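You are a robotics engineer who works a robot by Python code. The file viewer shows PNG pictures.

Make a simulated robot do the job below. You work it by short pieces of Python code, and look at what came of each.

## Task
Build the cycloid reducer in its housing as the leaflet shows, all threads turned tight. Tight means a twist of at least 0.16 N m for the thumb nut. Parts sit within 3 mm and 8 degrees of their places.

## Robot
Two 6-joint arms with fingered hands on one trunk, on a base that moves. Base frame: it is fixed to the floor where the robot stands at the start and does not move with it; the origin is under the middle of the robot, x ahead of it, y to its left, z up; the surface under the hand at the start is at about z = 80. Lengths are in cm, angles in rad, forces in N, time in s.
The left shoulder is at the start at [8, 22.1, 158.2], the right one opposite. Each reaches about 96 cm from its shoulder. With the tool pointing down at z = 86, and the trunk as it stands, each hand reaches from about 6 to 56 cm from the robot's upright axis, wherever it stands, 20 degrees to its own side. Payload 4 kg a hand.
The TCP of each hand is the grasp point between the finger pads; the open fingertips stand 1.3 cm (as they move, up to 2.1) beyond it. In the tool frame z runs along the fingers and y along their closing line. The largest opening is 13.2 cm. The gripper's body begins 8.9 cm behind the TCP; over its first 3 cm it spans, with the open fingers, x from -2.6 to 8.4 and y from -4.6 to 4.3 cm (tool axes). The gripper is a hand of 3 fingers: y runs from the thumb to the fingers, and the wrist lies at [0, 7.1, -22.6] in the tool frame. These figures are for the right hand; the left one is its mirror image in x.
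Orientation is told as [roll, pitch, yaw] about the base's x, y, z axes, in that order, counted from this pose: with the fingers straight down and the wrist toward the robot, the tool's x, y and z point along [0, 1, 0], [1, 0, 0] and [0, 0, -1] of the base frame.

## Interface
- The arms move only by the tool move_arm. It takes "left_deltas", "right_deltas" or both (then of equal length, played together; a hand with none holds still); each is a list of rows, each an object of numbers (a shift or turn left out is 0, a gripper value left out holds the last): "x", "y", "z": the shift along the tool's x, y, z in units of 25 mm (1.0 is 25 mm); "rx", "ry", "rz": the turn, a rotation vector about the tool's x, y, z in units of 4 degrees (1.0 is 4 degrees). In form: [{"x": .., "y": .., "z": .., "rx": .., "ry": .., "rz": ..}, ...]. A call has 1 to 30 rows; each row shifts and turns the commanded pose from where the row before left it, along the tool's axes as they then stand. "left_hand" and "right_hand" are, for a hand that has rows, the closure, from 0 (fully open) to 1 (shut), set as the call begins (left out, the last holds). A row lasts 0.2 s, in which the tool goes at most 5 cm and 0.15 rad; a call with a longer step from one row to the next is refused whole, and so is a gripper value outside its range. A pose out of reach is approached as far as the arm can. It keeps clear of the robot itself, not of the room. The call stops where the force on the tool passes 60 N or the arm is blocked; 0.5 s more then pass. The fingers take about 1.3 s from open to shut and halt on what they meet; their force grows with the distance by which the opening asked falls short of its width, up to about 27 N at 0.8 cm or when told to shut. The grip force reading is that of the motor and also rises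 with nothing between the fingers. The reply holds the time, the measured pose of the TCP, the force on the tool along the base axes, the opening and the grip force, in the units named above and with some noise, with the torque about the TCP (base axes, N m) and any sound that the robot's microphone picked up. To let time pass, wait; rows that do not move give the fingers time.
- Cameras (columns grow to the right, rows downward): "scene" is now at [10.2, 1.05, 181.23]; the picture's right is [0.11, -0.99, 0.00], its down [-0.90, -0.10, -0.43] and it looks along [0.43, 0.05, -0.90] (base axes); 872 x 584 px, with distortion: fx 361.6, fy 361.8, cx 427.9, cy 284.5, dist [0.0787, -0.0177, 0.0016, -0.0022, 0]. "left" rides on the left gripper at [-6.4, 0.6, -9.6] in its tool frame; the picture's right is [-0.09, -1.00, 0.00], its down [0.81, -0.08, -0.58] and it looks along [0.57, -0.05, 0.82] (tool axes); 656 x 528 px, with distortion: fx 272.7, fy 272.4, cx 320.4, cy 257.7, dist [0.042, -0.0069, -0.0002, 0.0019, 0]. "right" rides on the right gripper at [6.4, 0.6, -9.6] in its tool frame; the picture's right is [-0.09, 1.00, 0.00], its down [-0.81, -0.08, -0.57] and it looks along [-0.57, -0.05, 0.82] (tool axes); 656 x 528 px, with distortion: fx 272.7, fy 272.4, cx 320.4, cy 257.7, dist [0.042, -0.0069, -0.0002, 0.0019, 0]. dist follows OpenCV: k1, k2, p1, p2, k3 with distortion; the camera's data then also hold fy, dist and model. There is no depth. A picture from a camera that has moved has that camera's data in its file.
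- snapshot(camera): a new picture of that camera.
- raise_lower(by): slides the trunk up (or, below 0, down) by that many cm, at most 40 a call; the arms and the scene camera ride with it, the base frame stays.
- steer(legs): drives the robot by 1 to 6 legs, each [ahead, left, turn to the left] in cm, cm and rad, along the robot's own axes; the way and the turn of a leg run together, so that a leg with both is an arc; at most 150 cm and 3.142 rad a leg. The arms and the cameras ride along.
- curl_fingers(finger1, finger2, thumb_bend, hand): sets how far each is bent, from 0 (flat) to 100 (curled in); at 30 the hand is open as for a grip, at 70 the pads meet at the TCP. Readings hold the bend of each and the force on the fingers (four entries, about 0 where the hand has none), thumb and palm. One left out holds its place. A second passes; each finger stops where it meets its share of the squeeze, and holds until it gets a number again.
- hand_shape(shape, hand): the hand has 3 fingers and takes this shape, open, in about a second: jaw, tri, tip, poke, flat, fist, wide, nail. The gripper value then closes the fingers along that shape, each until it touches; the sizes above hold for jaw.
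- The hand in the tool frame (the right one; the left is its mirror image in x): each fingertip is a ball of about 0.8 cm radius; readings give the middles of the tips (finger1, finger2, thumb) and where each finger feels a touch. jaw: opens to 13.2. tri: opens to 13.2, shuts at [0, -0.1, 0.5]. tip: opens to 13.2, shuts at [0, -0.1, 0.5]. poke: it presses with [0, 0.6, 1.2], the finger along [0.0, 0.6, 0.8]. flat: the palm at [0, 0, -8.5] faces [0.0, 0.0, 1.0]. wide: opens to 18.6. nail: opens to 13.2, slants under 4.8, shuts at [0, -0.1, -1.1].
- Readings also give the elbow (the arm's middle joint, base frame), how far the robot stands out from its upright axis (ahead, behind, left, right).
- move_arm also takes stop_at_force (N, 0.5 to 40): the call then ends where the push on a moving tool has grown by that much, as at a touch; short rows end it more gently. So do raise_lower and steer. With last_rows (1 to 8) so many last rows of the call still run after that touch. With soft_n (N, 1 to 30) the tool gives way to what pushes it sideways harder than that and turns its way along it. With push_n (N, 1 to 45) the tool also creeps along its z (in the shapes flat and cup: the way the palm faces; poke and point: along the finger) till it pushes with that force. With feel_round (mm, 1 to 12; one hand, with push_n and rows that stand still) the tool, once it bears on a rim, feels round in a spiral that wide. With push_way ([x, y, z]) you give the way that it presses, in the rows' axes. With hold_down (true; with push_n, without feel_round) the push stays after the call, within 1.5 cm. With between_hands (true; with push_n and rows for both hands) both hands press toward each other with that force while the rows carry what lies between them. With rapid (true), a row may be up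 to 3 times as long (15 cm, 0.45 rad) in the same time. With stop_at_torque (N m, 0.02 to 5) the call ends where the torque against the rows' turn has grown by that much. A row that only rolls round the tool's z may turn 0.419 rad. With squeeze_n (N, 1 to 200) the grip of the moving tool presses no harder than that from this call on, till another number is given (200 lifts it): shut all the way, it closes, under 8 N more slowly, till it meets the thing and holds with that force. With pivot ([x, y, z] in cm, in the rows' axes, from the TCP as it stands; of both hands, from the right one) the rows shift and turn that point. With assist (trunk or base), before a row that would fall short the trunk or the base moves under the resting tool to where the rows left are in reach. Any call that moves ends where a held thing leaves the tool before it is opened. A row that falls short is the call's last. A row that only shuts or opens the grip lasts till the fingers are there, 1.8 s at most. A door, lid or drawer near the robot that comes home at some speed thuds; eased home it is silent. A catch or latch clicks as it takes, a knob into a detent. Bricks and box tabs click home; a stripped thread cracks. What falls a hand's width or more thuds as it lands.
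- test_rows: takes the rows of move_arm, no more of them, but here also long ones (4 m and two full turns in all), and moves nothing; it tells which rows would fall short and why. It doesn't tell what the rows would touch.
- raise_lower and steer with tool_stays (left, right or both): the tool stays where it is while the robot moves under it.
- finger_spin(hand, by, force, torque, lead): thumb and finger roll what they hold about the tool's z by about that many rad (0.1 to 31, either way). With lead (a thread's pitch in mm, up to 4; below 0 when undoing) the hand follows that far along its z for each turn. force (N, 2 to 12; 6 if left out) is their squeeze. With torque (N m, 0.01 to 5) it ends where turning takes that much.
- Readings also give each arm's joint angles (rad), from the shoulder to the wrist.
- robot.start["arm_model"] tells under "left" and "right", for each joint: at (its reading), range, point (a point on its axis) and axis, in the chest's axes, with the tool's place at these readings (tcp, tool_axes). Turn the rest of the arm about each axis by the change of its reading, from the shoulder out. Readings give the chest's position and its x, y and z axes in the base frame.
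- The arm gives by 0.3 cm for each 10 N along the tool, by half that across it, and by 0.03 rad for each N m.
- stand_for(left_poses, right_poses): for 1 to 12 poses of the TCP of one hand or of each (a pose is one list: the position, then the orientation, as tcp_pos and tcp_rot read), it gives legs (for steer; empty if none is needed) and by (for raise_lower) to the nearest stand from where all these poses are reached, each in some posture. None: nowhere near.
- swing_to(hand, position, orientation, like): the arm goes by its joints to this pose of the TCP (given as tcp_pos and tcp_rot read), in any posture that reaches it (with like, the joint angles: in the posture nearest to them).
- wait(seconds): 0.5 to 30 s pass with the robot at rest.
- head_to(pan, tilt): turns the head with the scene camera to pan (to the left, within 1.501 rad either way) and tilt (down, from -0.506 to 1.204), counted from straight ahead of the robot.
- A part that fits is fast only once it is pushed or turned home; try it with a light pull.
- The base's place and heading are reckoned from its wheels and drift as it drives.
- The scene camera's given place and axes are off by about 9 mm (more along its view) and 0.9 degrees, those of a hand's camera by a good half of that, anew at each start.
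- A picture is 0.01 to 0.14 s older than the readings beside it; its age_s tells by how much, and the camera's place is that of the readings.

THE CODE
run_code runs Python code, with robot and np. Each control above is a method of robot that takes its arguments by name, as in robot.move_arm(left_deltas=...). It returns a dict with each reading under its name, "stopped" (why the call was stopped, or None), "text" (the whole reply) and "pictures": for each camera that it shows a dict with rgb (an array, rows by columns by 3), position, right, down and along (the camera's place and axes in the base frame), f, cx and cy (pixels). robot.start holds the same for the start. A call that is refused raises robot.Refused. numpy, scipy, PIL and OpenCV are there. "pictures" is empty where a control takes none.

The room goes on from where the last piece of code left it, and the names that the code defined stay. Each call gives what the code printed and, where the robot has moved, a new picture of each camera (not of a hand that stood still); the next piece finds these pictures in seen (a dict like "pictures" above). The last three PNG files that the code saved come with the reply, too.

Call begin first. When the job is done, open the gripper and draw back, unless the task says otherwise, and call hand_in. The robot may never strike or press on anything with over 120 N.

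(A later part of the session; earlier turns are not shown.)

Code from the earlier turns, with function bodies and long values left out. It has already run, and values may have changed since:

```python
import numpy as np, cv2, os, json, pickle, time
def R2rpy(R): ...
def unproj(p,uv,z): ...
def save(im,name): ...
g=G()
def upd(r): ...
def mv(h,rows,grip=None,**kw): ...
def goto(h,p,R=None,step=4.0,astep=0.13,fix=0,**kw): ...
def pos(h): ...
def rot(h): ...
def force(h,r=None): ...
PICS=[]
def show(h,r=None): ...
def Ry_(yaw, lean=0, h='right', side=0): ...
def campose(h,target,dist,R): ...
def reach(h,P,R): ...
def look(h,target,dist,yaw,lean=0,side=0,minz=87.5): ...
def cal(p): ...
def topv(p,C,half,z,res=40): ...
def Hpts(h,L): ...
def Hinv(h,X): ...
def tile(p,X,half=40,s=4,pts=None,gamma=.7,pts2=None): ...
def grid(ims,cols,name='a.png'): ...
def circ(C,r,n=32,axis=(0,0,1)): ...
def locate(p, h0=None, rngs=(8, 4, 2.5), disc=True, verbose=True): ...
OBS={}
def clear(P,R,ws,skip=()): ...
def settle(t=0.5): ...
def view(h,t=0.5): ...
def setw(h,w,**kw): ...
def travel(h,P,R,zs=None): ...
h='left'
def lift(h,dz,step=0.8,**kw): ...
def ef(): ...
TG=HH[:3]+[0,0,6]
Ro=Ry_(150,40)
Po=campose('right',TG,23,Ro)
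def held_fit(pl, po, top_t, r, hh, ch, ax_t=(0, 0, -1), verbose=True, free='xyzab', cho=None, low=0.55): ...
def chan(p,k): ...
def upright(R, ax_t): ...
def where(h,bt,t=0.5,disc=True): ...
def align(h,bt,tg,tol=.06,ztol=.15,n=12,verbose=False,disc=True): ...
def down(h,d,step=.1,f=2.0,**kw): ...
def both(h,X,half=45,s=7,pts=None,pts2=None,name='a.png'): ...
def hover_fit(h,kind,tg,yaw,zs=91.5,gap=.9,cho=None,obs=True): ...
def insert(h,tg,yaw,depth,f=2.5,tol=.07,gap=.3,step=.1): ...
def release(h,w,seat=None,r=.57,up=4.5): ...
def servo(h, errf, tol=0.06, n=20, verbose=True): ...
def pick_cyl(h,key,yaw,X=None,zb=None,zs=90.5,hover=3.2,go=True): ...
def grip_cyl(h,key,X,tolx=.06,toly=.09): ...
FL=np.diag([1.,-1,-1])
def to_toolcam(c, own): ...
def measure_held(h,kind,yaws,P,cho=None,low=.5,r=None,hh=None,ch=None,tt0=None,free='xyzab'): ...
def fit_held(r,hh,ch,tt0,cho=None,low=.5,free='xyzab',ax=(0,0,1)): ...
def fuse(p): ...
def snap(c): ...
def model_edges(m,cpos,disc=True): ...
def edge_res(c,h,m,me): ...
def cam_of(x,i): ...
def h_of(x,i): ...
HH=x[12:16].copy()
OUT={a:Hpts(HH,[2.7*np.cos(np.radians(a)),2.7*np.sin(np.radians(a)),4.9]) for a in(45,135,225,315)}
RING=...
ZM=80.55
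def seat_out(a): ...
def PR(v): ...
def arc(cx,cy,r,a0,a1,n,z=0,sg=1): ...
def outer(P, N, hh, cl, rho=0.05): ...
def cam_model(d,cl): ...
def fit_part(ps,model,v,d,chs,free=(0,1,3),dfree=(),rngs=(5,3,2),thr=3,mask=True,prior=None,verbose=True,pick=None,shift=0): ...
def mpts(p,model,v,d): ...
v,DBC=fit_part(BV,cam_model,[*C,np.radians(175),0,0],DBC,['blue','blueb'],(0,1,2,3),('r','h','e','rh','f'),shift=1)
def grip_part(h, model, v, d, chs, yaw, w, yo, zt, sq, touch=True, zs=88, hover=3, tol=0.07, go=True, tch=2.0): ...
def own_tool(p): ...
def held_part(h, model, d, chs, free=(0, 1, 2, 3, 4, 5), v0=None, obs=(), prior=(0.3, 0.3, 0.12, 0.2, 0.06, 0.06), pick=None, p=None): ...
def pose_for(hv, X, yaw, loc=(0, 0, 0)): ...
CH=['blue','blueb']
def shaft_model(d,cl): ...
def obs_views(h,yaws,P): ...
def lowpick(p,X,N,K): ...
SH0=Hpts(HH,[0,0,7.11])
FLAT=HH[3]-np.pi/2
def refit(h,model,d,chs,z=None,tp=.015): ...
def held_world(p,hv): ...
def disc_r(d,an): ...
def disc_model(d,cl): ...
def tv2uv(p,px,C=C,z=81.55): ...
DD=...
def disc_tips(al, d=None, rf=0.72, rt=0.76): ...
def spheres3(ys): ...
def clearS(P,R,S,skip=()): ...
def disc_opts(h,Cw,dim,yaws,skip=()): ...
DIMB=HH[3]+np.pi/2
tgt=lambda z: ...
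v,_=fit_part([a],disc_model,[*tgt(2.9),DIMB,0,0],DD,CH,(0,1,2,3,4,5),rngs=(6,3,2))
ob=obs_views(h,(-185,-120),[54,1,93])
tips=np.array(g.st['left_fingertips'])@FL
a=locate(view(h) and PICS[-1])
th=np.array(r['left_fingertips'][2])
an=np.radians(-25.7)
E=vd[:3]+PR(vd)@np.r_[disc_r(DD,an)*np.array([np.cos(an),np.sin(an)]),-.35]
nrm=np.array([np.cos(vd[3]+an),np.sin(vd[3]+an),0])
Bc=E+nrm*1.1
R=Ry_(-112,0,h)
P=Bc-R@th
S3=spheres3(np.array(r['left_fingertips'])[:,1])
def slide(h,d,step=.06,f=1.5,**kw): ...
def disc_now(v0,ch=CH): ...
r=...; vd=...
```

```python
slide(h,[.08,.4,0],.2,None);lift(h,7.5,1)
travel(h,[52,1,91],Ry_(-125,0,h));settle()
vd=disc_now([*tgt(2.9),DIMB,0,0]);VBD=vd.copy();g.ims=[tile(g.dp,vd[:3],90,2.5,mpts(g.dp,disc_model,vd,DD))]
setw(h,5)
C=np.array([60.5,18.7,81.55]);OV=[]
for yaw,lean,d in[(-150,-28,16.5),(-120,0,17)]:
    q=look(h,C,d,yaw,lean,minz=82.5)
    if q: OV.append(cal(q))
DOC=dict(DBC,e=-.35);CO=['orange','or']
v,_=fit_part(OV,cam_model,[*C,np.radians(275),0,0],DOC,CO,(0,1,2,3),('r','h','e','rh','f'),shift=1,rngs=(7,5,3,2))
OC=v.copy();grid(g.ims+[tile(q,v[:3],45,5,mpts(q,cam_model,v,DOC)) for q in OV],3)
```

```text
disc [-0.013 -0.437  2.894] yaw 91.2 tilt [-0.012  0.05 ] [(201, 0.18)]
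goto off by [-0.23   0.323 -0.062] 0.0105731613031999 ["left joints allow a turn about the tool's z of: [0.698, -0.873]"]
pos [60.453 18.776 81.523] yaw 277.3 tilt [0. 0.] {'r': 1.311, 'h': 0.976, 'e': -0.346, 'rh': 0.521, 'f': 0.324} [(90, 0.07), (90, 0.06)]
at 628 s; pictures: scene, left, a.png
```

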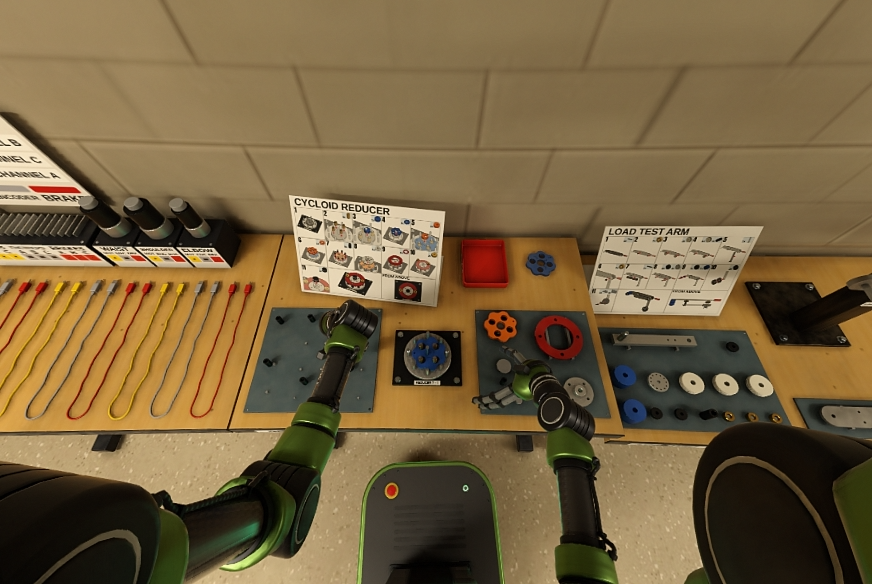

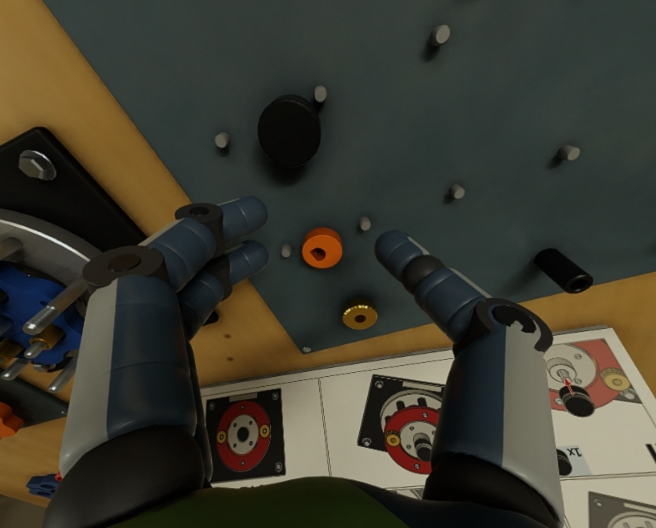

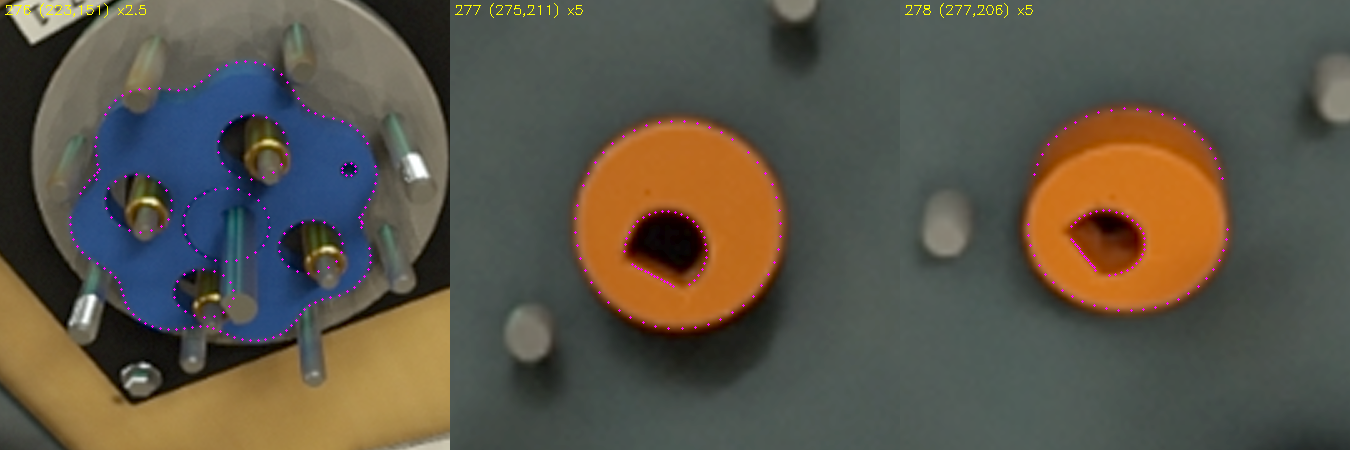

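```python
for k,uv in(('peg8',(285.5,253)),('peg7',(365,225))):
    X=unproj(OV[1],uv,81.35);print(k,X,OBS[k]);OBS[k]=(X[0],X[1],81.4,.27)
OBS['oc']=(OC[0],OC[1],81.55,1.3)
for y in range(-90,-181,-6):
    R=Ry_(y,0,h);P=np.r_[OC[:2],ZM+1.35]-R[:,1]*.19
    print(y,clear(P,R,[2.0,2.6,3.2],['oc']),round(reach(h,P,R),2))
```

```text
peg8 [59.619 16.479 81.35 ] (np.float64(59.77557513581708), np.float64(16.263410816555368), np.float64(81.46074678386888), 0.27)
peg7 [59.838 21.981 81.35 ] (np.float64(59.981136610698464), np.float64(21.68727208997807), np.float64(81.47974976186799), 0.27)
-90 (-0.69, 'peg8') 0.61
-96 (-0.44, 'peg8') 0.66
-102 (-0.18, 'peg8') 0.72
-108 (0.07, 'peg8') 0.78
-114 (-0.02, 'peg8') 0.84
-120 (-0.27, 'peg8') 0.9
-126 (-0.53, 'peg8') 0.97
-132 (-0.78, 'peg8') 1.04
-138 (-0.8, 'peg8') 1.1
-144 (-0.8, 'peg8') 1.03
-150 (-0.7, 'peg8') 0.9
-156 (-0.5, 'peg8') 0.76
-162 (-0.34, 'peg8') 0.6
-168 (-0.14, 'peg8') 0.41
-174 (0.06, 'peg8') 0.21
-180 (0.27, 'peg8') -1
at 628 s; pictures: none, as the robot has not moved
```

```python
g.half=40
v=grip_part(h,cam_model,OC,DOC,CO,-110,3.1,.19,ZM+1.35,7,zs=85.5,tch=3,tol=.06)
lift(h,1.5,.4);show(h);hv=held_part(h,cam_model,DOC,CO);grid(g.ims,3);OBS.pop('oc')
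```

```text
pos [60.434 18.844 81.523] yaw 277.3 tilt [0. 0.] {} [(88, 0.08)]
STOPPED: stopped in row 10 (left hand): the force on the tool changed by as much as was asked; the commanded pose now lies on the row's line, as far along as the tool got
left t 636.2 pos [60.46 19.   81.99] rpy [   0.3    0.1 -110. ] F [-0.3 -0.2  1.4] T [-0.    0.01  0.01] w 3.15 gf 0.1 ff [0.1, 0.1, 0.0, 0.0, 0.2, 0.1] ["stopped in row 10 (left hand): the force on the tool changed by as much as was asked; the commanded pose now lies on the row's line, as far along as the tool got"]
before [0.021 0.174 0.517] yaw 277.5 [ 0.034  0.221 -0.2  ]
left t 638.4 pos [60.46 18.99 81.98] rpy [   0.3    0.1 -110. ] F [0.2 0.1 1.9] T [ 0.01 -0.02  0.01] w 1.95 gf 6.9 ff [4.0, 3.1, 0.0, 0.0, 7.4, 0.0] []
[[-1.19, 1.8, 0.47], [1.25, 1.79, 0.49], [0.03, -1.72, 0.35]] [[-0.81, 1.52, 0.58], [0.77, 1.33, 0.46], [-0.09, -1.06, 0.47]]
left t 639.6 pos [60.59 18.93 83.4 ] rpy [   0.3    0.1 -110. ] F [ 0.8 -0.2  0.2] T [ 0.01  0.   -0.02] w 1.95 gf 7.0 ff [3.5, 3.1, 0.1, 0.1, 6.4, 0.0] []
pos [-0.023 -0.263 -0.426] yaw 299.2 tilt [-1.299 -0.591] {} [(71, 0.08)]
at 640 s; pictures: scene, left, a.png
```

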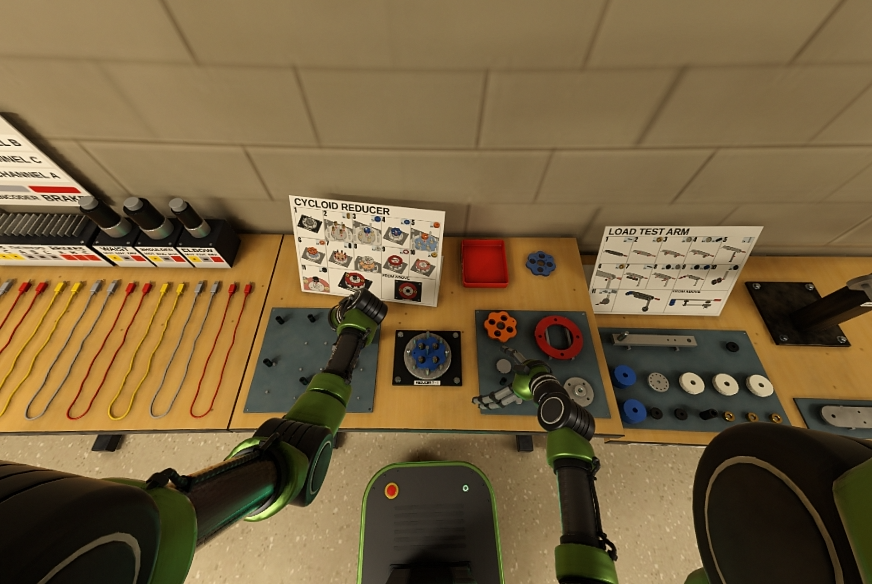

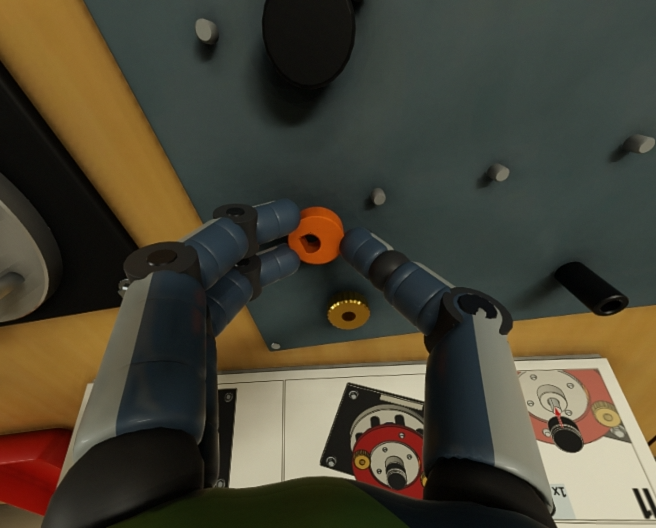

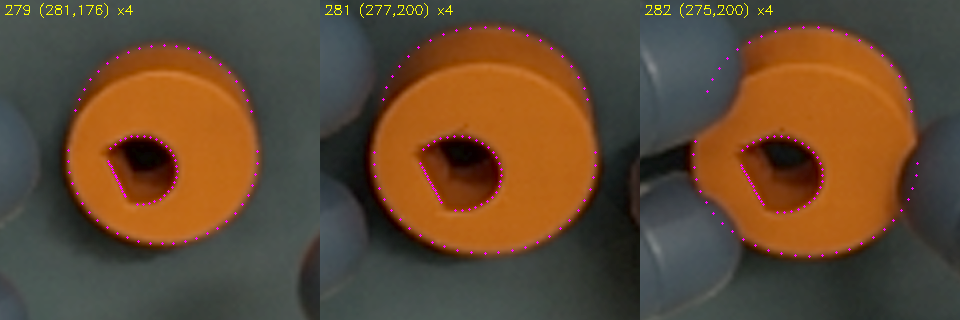

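```python
for q in (g.dp,):
    vs,ds=fit_part([q],shaft_model,[*SH0,FLAT,0,0],dict(rh=.5,f=.31),['x'] if False else ['or'],(0,1,3),(),thr=1.5,mask=False,rngs=(3,2,1.5));print(Hinv(HH,vs[:3]),np.degrees(vs[3]-HH[3]))
save(tile(q,SH0,20,12,mpts(q,shaft_model,vs,ds)),'b.png')
loc=(-DOC['e'],0,-1.0)
P,R,bt=pose_for(hv,SH0+[0,0,.3],FLAT,loc);print(np.degrees(R2rpy(R)),bt)
travel(h,P+[0,0,.4],R,91);g.ims=[];hv=refit(h,cam_model,DOC,CO);P,R,bt=pose_for(hv,SH0+[0,0,.3],FLAT,loc)
goto(h,P,R,step=.4);align(h,bt,SH0+[0,0,.25],.04,.12,25);print(held_world(g.last,hv))
r=down(h,1.2,.06,2.0);show(h);print(where(h,bt)-SH0,force(h))
a,b,ims=both(h,SH0,32,7,pts=circ(SH0,.5),name=None);grid(ims,2)
```

```text
pos [55.323 -1.352 87.996] yaw -92.5 tilt [0. 0.] {} [(40, 0.08)]
[ 0.001 -0.004  7.11 ] -89.66811327353757
[  -1.298   -0.591 -122.025] [0.171 0.558 1.425]
pos [-0.024 -0.264 -0.417] yaw 299.3 tilt [-1.503 -0.907] {} [(71, 0.11)]
aligned [-0.026  0.03  -0.049] edges 123 rms 0.10
(array([55.371, -0.987, 89.196]), array([  0.287,   0.075, -92.77 ]))
left t 651.8 pos [55.48 -0.68 88.45] rpy [  -1.3   -0.6 -122.2] F [-0.3 -1.5  0.4] T [-0.01 -0.    0.02] w 1.91 gf 7.3 ff [4.1, 3.6, 0.0, 0.0, 6.0, 0.1] []
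[-0.015  0.042 -0.885] [-0.083 -1.707  0.1  ]
at 652 s; pictures: scene, left, b.png, a.png
```

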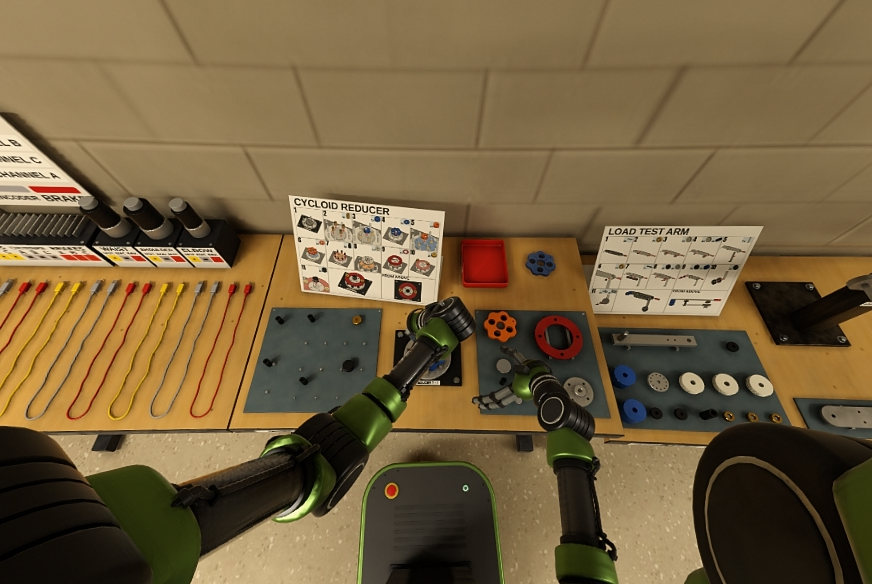

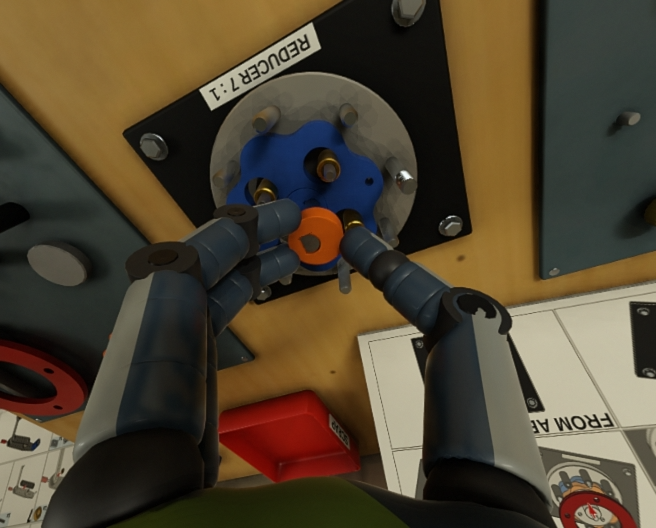

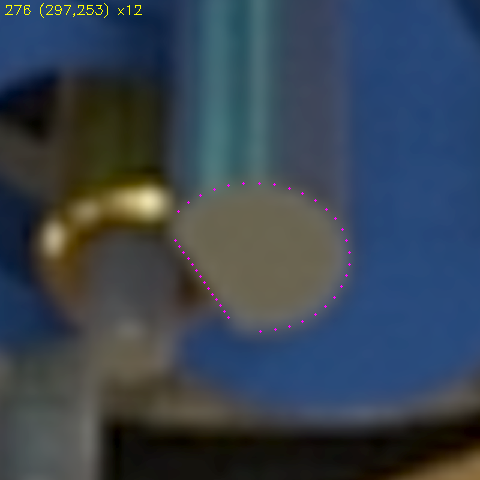

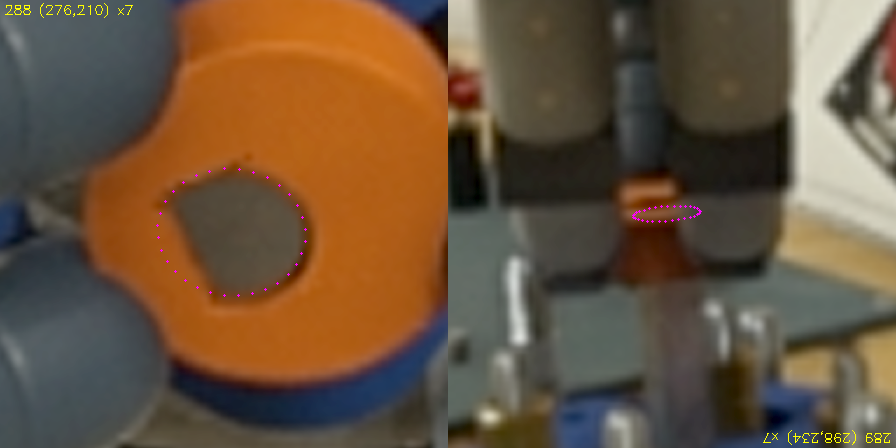

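```python
r=down(h,.85,.08,3.0);show(h)
setw(h,3.2);settle();show(h);lift(h,3.5,.9)
vc=np.r_[Hpts(HH,[0,.35,3.9]),FLAT,0,0]
a,b,ims=both(h,vc[:3],45,5,pts=circ(vc[:3],1.3),name=None)
setw(h,13.2);RoL=Ry_(-150,40,'left');PoL=campose('left',TG,23,RoL);print(PoL,reach('left',PoL,RoL))
travel(h,[51,10,93],Ry_(-145,15,h));goto(h,PoL,RoL,step=2)
h='right';goto(h,[52,-22,93],Ry_(135,10))
C=np.array([63.8,-22.3,82.35]);OD=[]
for yaw,lean,d in[(150,-22,20),(110,0,19),(165,0,19)]:
    q=look(h,C,d,yaw,lean,minz=85)
    if q: OD.append(cal(q))
grid(ims,2,'b.png');grid([topv(q,C,6,82.35,40) for q in OD],3)
```

```text
left t 654.8 pos [55.38 -0.64 87.52] rpy [  -1.3   -0.6 -122.2] F [ 0.5 -2.3  0.6] T [-0.04  0.02  0.01] w 1.92 gf 7.0 ff [4.7, 3.7, 0.0, 0.1, 6.1, 0.0] []
left t 656.5 pos [55.54 -0.81 87.6 ] rpy [  -1.3   -0.6 -122.2] F [ 0.8 -0.4 -0.6] T [0.04 0.01 0.03] w 3.19 gf 0.0 ff [0.1, 0.0, 0.1, 0.0, 0.1, 0.0] []
[49.381  7.888 89.724] 0.7029898251932807
at 675 s; pictures: scene, right, left, b.png, a.png
```

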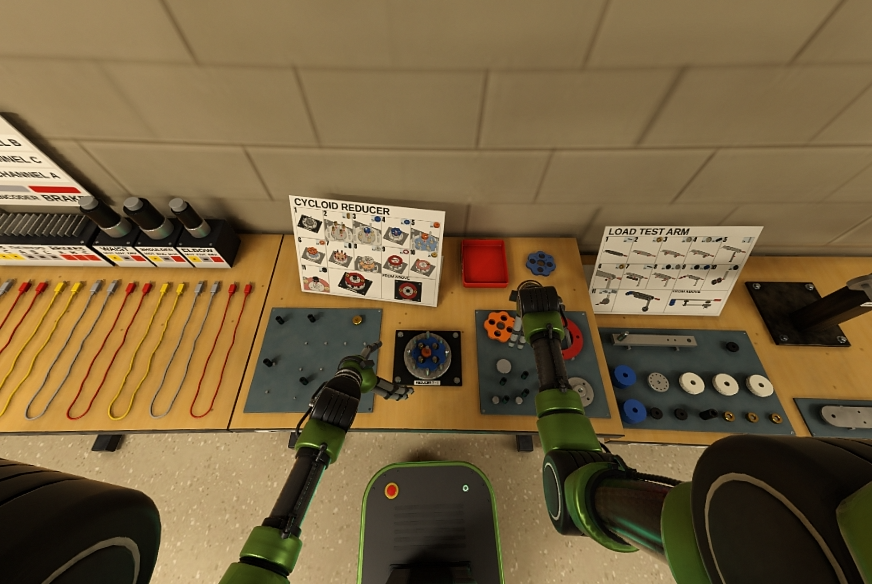

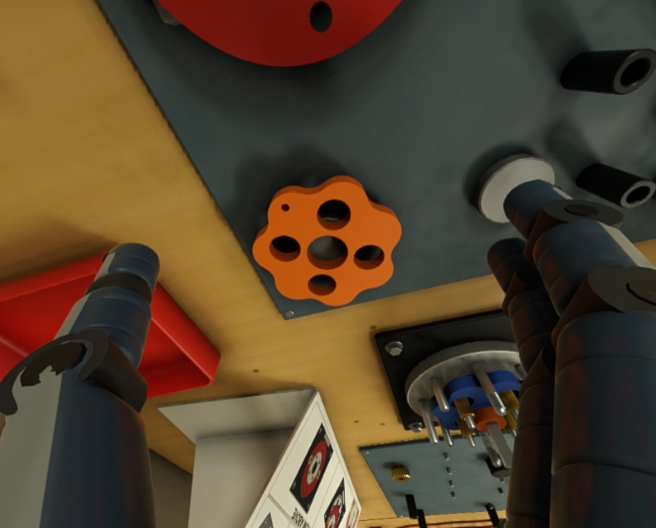

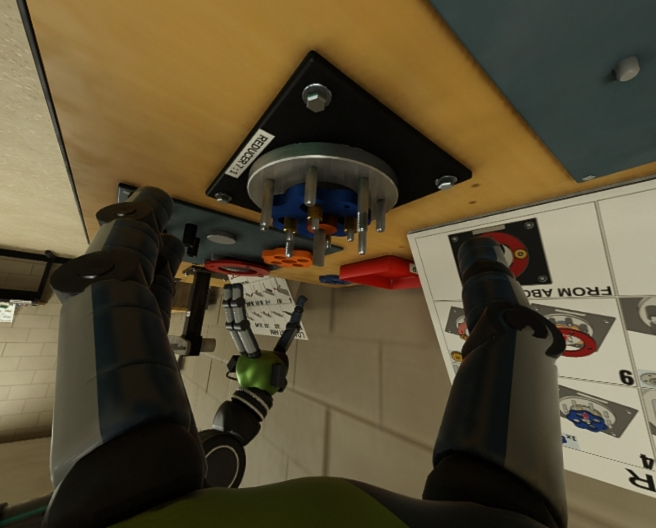

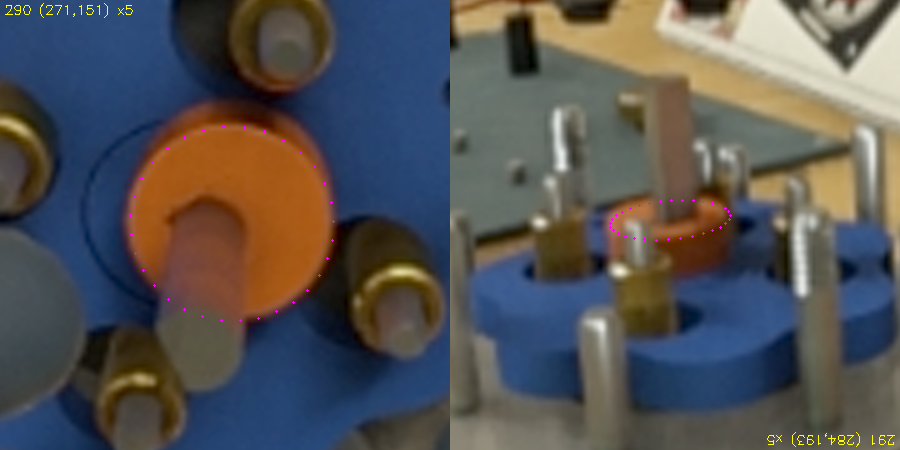

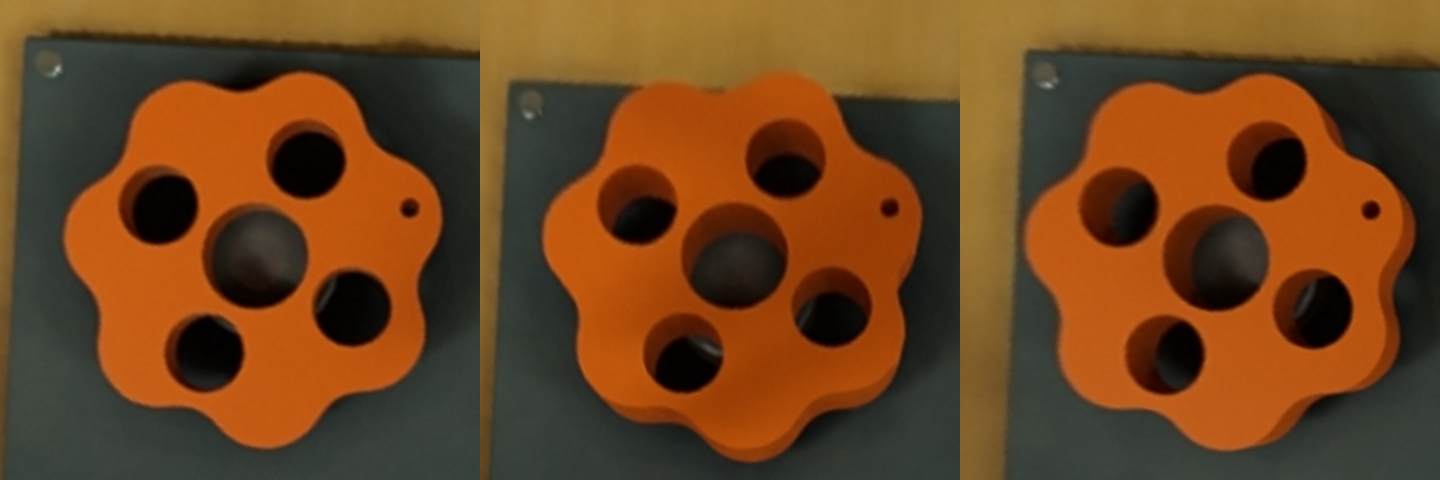

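```python
v,DO=fit_part(OD,disc_model,[63.4,-22.7,82.35,np.radians(287),0,0],DD,['red','or'],(0,1,2,3,4,5),('r0','a1','h','rc','R','rh','da'),rngs=(6,4,2.5,2),shift=1)
ODs=v.copy();grid([tile(q,v[:3],85,2.5,mpts(q,disc_model,v,DD)) for q in OD],3)
CBO=Hpts(HH,[0,.35,3.9]);DIMO=HH[3]+3*np.pi/2
OBS['ring']=(60.0,-39.4,82.4,6.6)
disc_opts('right',CBO,DIMO,range(100,170,4))
```

```text
pos [ 63.329 -22.739  82.46 ] yaw 287.3 tilt [-0.02  -0.046] {'r0': 4.48, 'a1': 0.346, 'h': 1.023, 'rc': 1.317, 'R': 2.72, 'rh': 0.98, 'da': -0.0} [(218, 0.09), (218, 0.1), (218, 0.09)]
100 normals [  6.  12. -20.] mid -0.15 width 8.73 ball centre down to 6.30 p90
104 normals [-38.  19. -23.] mid -0.08 width 8.59 ball centre down to 6.30 p90
108 normals [-39.  24. -25.] mid 0.04 width 8.49 ball centre down to 6.30 p90
112 normals [-36.  32. -18.] mid 0.14 width 8.37 ball centre down to 5.95 p90
116 normals [-27.  38.  24.] mid 0.09 width 8.43 ball centre down to 4.85 p135
120 normals [-22.  41.  25.] mid -0.02 width 8.54 ball centre down to 4.85 p135
124 normals [-15.  19.  23.] mid -0.13 width 8.64 ball centre down to 4.85 p135
128 normals [ -8. -10.  17.] mid -0.17 width 8.82 ball centre down to 4.85 p135
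132 normals [ -3. -11.  11.] mid -0.18 width 8.97 ball centre down to 4.85 p315
136 normals [ 2. -8.  4.] mid -0.19 width 9.05 ball centre down to 4.80 p315
140 normals [ 7. -4. -2.] mid -0.19 width 9.06 ball centre down to 4.75 p135
144 normals [10.  0. -8.] mid -0.18 width 9.00 ball centre down to 4.85 p135
148 normals [ 12.   6. -14.] mid -0.17 width 8.87 ball centre down to 4.85 p135
152 normals [  2.  12. -20.] mid -0.15 width 8.70 ball centre down to 4.85 p135
156 normals [-38.  19. -26.] mid -0.06 width 8.57 ball centre down to 5.30 p180
160 normals [-38.  27. -25.] mid 0.06 width 8.47 ball centre down to 5.75 p180
164 normals [-32.  32. -13.] mid 0.14 width 8.36 ball centre down to 5.85 p180
168 normals [-27.  38.  24.] mid 0.08 width 8.45 ball centre down to 5.85 p180
at 675 s; pictures: a.png
```

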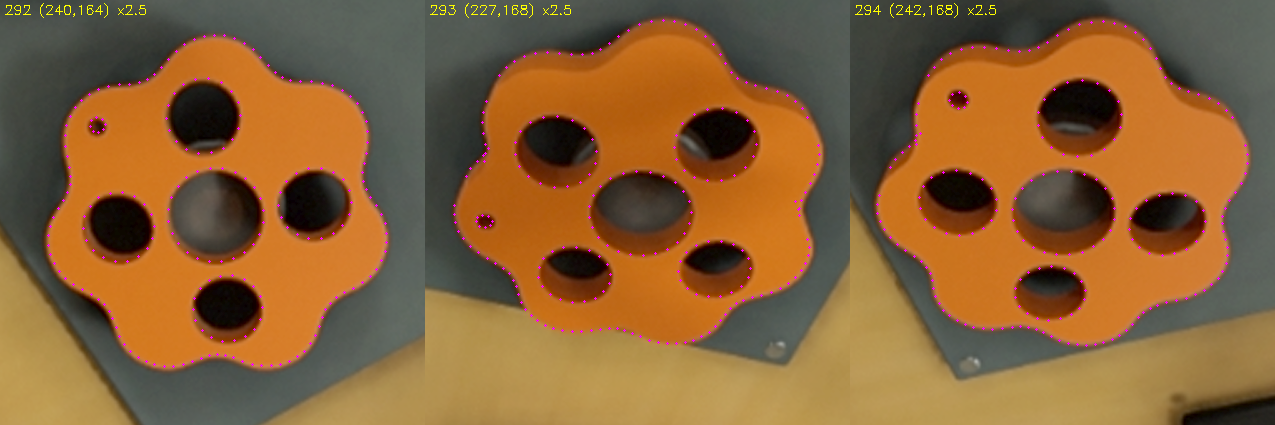

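```python
CO2=['red','or'];yplace=np.degrees(DIMO)-180+51.4286;yp=yplace+np.degrees(ODs[3]-DIMO);print(yp,yplace,reach(h,ODs[:3],Ry_(yp)))
g.half=110
v=grip_part(h,disc_model,ODs,DD,CO2,yp,10.6,.19,ODs[2]-.28+.5,9,touch=False,zs=87,hover=3.1)
lift(h,1.5,.5);show(h)
hv=held_part(h,disc_model,DD,CO2);grid(g.ims,3,'b.png')
loc=(0,0,-1.0);tgo=lambda z:np.r_[CBO[:2],HH[2]+z]
P,R,bt=pose_for(hv,tgo(8),DIMO,loc);print(np.degrees(R2rpy(R)),P)
travel(h,P,R,91);g.ims=[];hv=held_part(h,disc_model,DD,CO2,v0=hv);P,R,bt=pose_for(hv,tgo(8),DIMO,loc)
goto(h,P,R);align(h,bt,tgo(7.8),.1,.2)
r=down(h,2.5,.2,2);align(h,bt,tgo(5.25),.06,.15);print(held_world(g.last,hv),np.degrees(DIMO))
a,b,ims=both(h,tgo(5.5),110,3,pts2=list(OUT.values())+list(RING.values()),name=None);grid(ims,2)
```

```text
158.68005696143157 138.6269784248679 0.5828093083157904
pos [ 63.331 -22.703  82.46 ] yaw 287.1 tilt [-0.02  -0.046] {} [(216, 0.33)]
before [0.038 0.215 0.331] yaw 287.2 [-0.446 -0.248 -0.4  ]
right t 684.9 pos [ 63.53 -22.74  82.7 ] rpy [  0.2  -0.2 158.7] F [-0.1 -0.3  0. ] T [ 0.03 -0.   -0.02] w 8.49 gf 9.1 ff [4.6, 4.7, 0.1, 0.0, 9.1, 0.0] []
[[1.22, 5.07, 0.51], [-1.23, 5.18, 0.39], [-0.01, -5.18, 0.43]] [[1.34, 4.47, 0.48], [-1.22, 4.51, 0.5], [0.09, -4.62, 0.3]]
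right t 686.0 pos [ 63.51 -22.75  84.18] rpy [  0.2  -0.2 158.7] F [-0.3 -0.2 -0.4] T [ 0.02  0.02 -0.02] w 8.49 gf 9.2 ff [4.6, 4.7, 0.1, 0.0, 9.1, 0.1] []
pos [ 0.105 -0.129 -0.205] yaw 397.9 tilt [ 0.404 -0.264] {} [(201, 0.18)]
[  0.404  -0.264 139.32 ] [55.507 -1.002 90.089]
pos [ 0.106 -0.128 -0.203] yaw 397.8 tilt [ 0.419 -0.08 ] {} [(190, 0.22)]
aligned [0.048 0.061 0.115] edges 79 rms 0.11
aligned [0.04  0.016 0.02 ] edges 68 rms 0.11
(array([55.377, -0.976, 87.155]), array([  0.046,  -0.073, -92.868])) 267.1983784248679
at 697 s; pictures: scene, right, b.png, a.png
```

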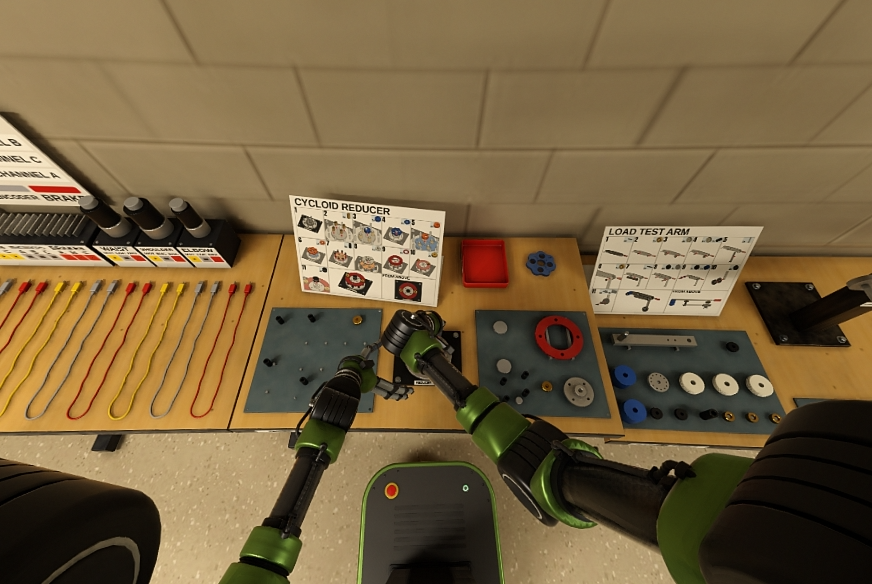

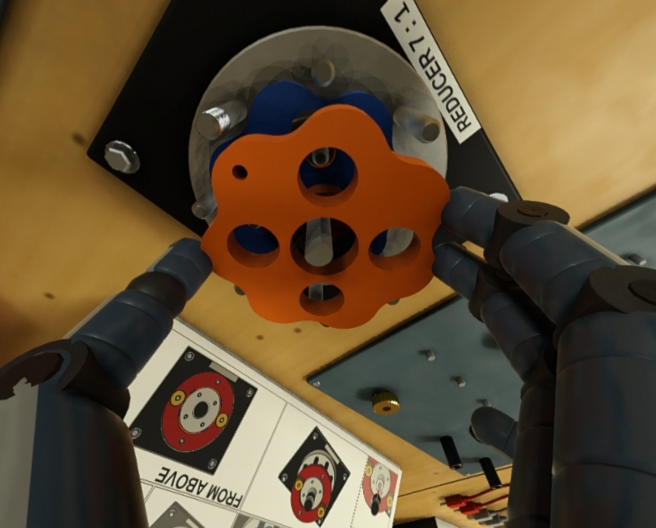

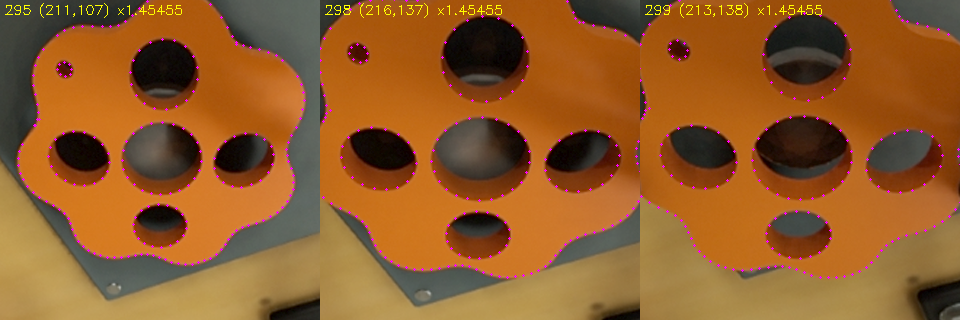

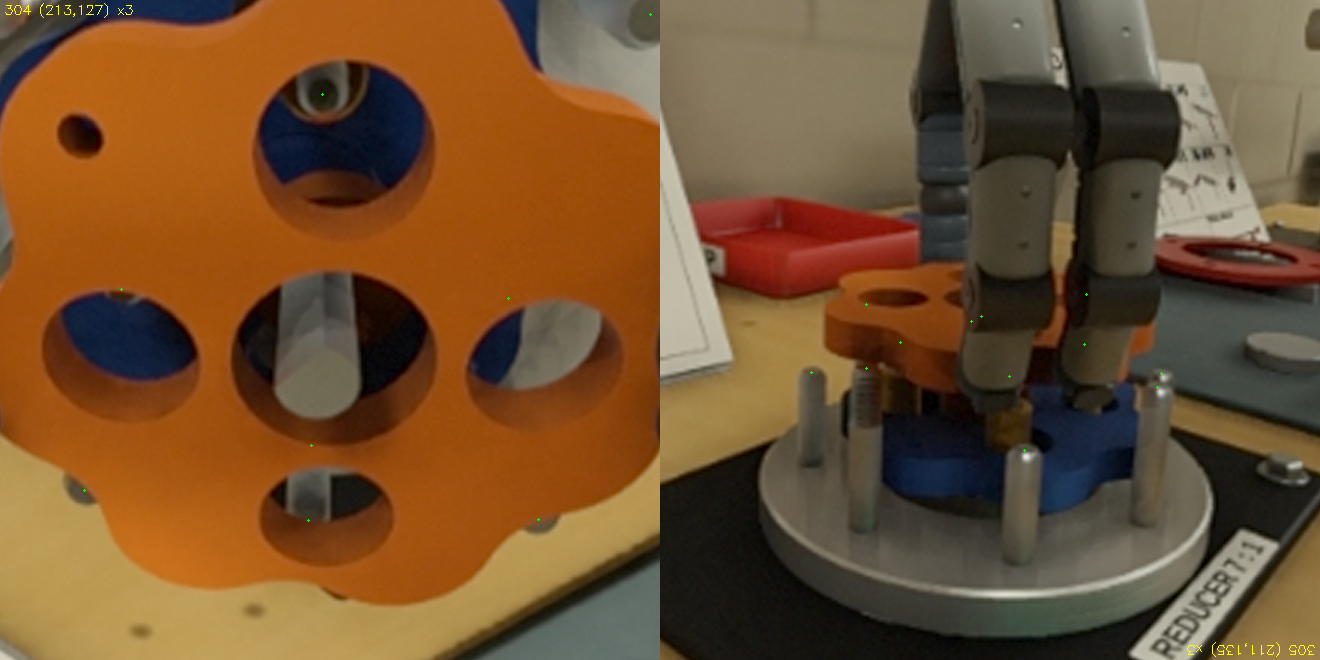

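```python
r=down(h,1.05,.15,2);align(h,bt,tgo(4.2),.05,.1,20)
r=down(h,.75,.07,2.5);show(h);B=where(h,bt);print(B-tgo(0),force(h),g.st['right_finger forces'],g.st.get('right_touch'))
g.ims=[];held_part(h,disc_model,DD,CO2,v0=hv)
a,b,ims=both(h,tgo(4.5),110,3,name=None);grid(ims,2)
```

```text
aligned [0.007 0.025 0.072] edges 69 rms 0.17
STOPPED: stopped in row 8 (right hand): the force on the tool changed by as much as was asked; the commanded pose now lies on the row's line, as far along as the tool got
right t 700.8 pos [55.57 -0.95 86.06] rpy [  0.4  -0.1 139.3] F [0.1 0.9 1.2] T [0.03 0.02 0.02] w 8.47 gf 8.5 ff [4.8, 4.8, 0.0, 0.1, 9.2, 0.1] ["stopped in row 8 (right hand): the force on the tool changed by as much as was asked; the commanded pose now lies on the row's line, as far along as the tool got"]
[-0.032 -0.021  3.963] [-0.449 -0.564 -0.2  ] [4.8, 4.8, 0.0, 0.1, 9.4, 0.0] [[1.31, 4.41, 0.53], [-1.15, 4.54, 0.55], [0.12, -4.53, 0.37]]
pos [ 0.105 -0.11  -0.205] yaw 397.7 tilt [ 0.331 -0.31 ] {} [(193, 0.21)]
at 702 s; pictures: scene, right, a.png
```

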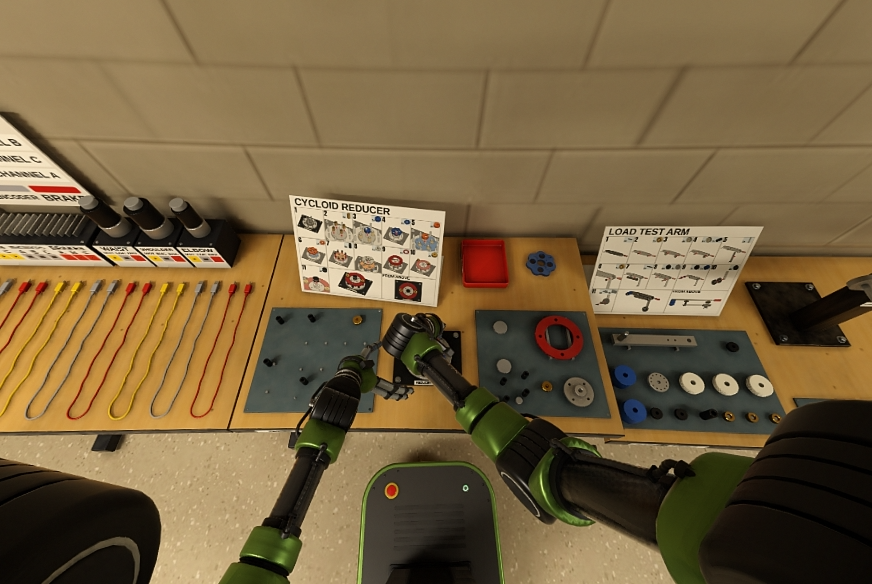

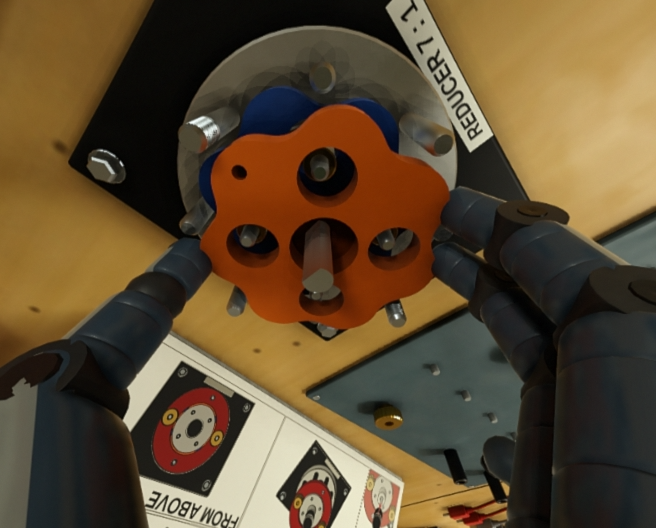

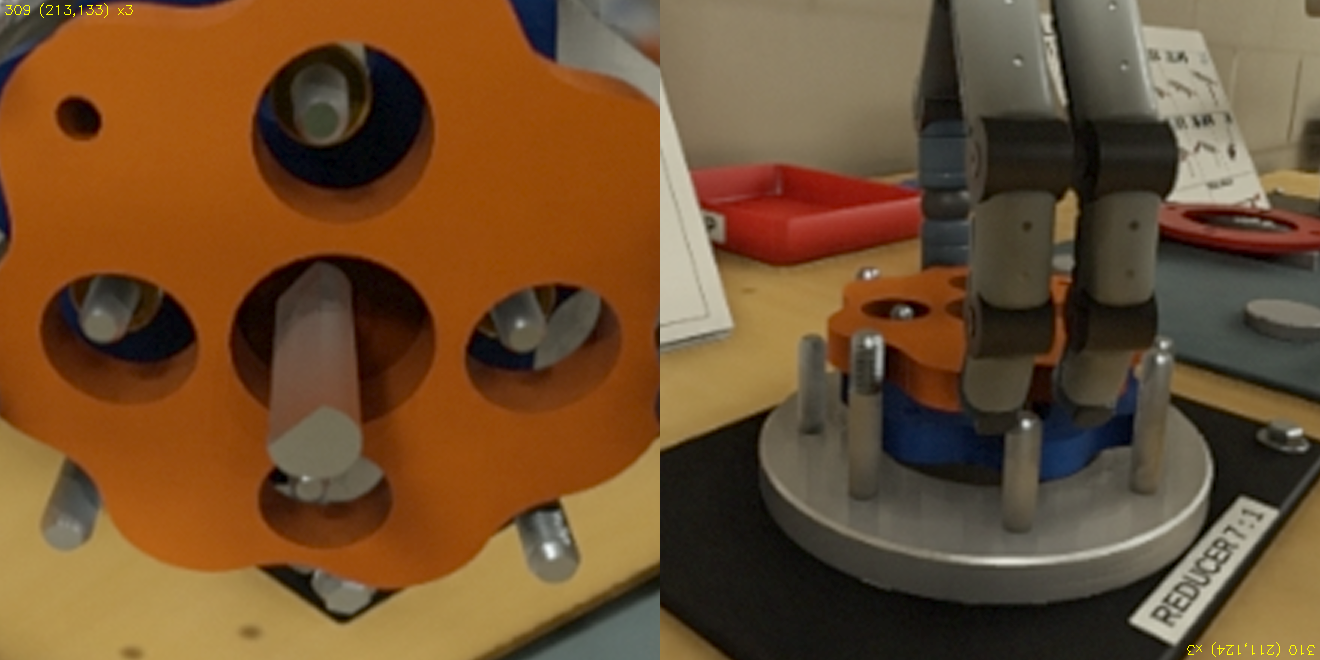

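```python
r=mv(h,[{}]*5,push_n=4,feel_round=2);show(h);B=where(h,bt);print(B-tgo(0),force(h),g.st['right_finger forces'],g.st.get('right_touch'))
g.ims=[];held_part(h,disc_model,DD,CO2,v0=hv);print(held_world(g.last,g.hv))
a,b,ims=both(h,tgo(4.5),110,3,name=None);grid(ims,2)
```

```text
STOPPED: stopped in row 5 (right hand): it sank and bears again, or is held from two sides; the commanded pose is now the measured one
right t 707.0 pos [55.9  -0.36 84.74] rpy [ -0.1   0.1 142.3] F [1.  2.6 0.2] T [-0.03  0.02  0.03] w 7.47 gf 9.2 ff [5.5, 3.6, 0.0, 0.0, 7.0, 0.1] ['the right tool went since the first touch: [0.35, 0.32, -0.68]', 'stopped in row 5 (right hand): it sank and bears again, or is held from two sides; the commanded pose is now the measured one']
[0.264 0.454 2.655] [1.455 2.671 0.9  ] [5.4, 3.5, 0.0, 0.1, 6.9, 0.1] [[1.25, 4.67, 0.48], [-1.23, 4.21, 0.54], [0.19, -4.34, 0.48]]
pos [ 0.583 -0.017  0.109] yaw 391.3 tilt [-0.545 -0.313] {} [(124, 0.36)]
(array([55.388, -0.993, 84.852]), array([  0.184,  -0.634, -96.475]))
at 708 s; pictures: scene, right, a.png
```

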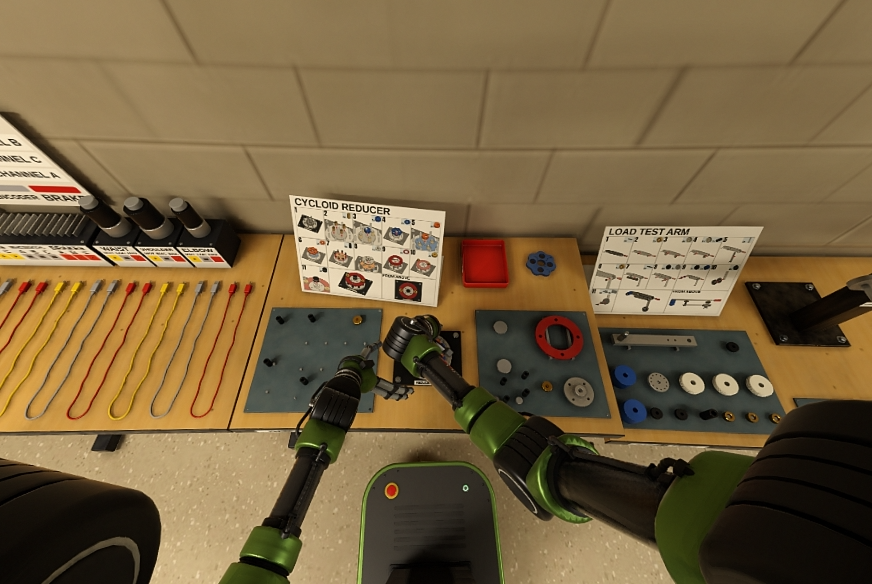

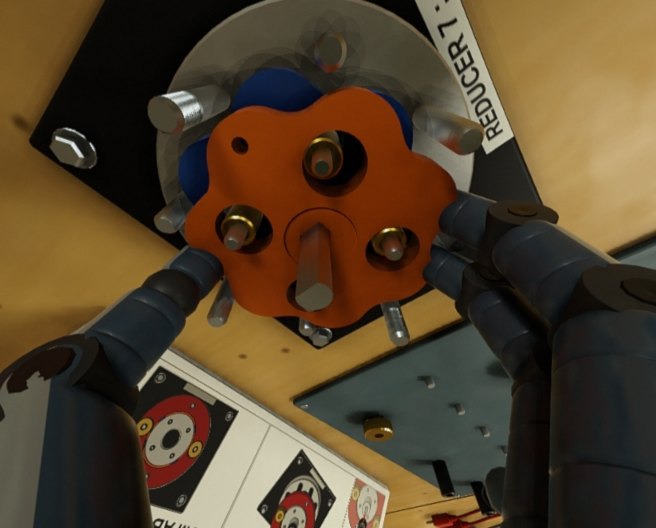

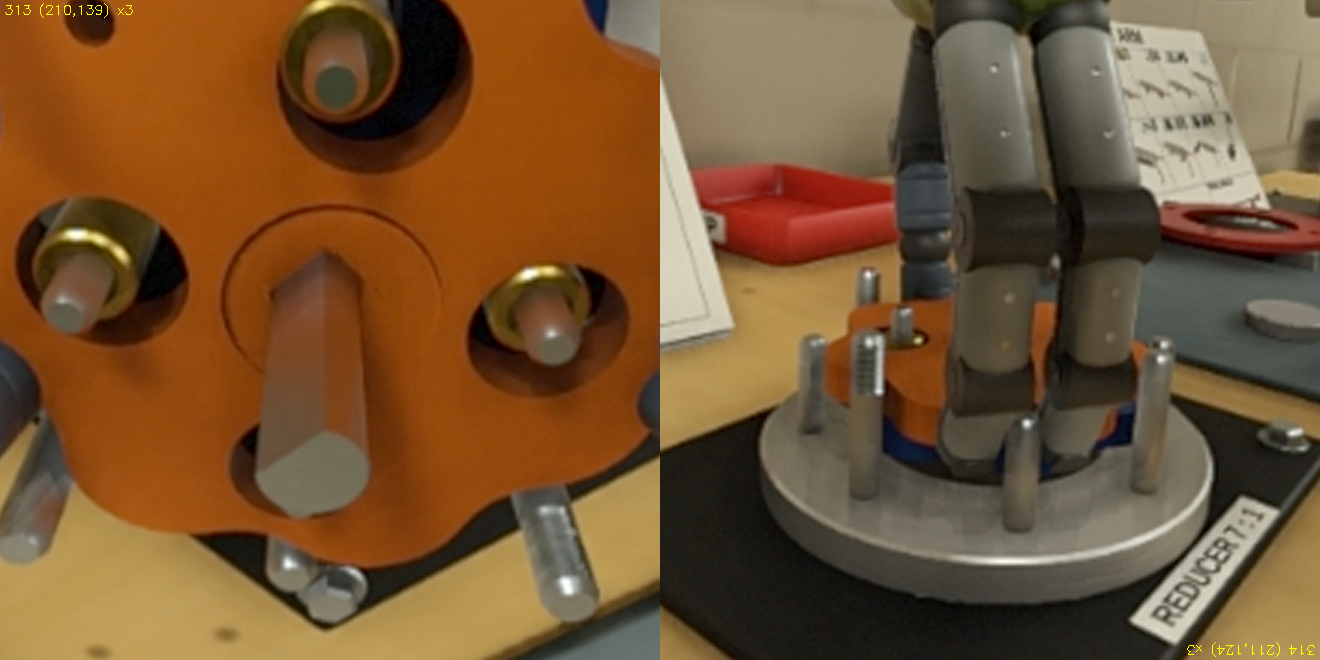

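```python
setw(h,9.4);settle();show(h)
r=lift(h,2.5,.25,stop_at_force=8);show(h)
if not r.get('stopped'):
    lift(h,4,1);travel(h,[53.5,-3,91],Ry_(135));settle()
    vd=disc_now([*tgo(3.9),DIMO,0,0],CO2);VOD=vd.copy()
    a,b,ims=both(h,tgo(3.9),100,3.3,name=None);ims[0]=tile(g.dp,vd[:3],100,3.3,mpts(g.dp,disc_model,vd,DD));grid(ims,2)
```

```text
right t 709.6 pos [55.83 -0.59 84.78] rpy [ -0.1   0.2 142.3] F [-0.4 -0.3  0.5] T [-0.02  0.03 -0.01] w 9.43 gf 0.0 ff [0.0, 0.1, 0.0, 0.0, 0.0, 0.0] []
right t 712.1 pos [55.83 -0.62 87.29] rpy [ -0.1   0.2 142.3] F [-0.5 -0.4  0.2] T [-0.01 -0.03  0.01] w 9.43 gf 0.0 ff [0.1, 0.0, 0.0, 0.0, 0.1, 0.0] []
disc [0.005 0.295 3.947] yaw 266.2 tilt [-0.1   -0.257] [(204, 0.15)]
at 715 s; pictures: scene, right, a.png
```

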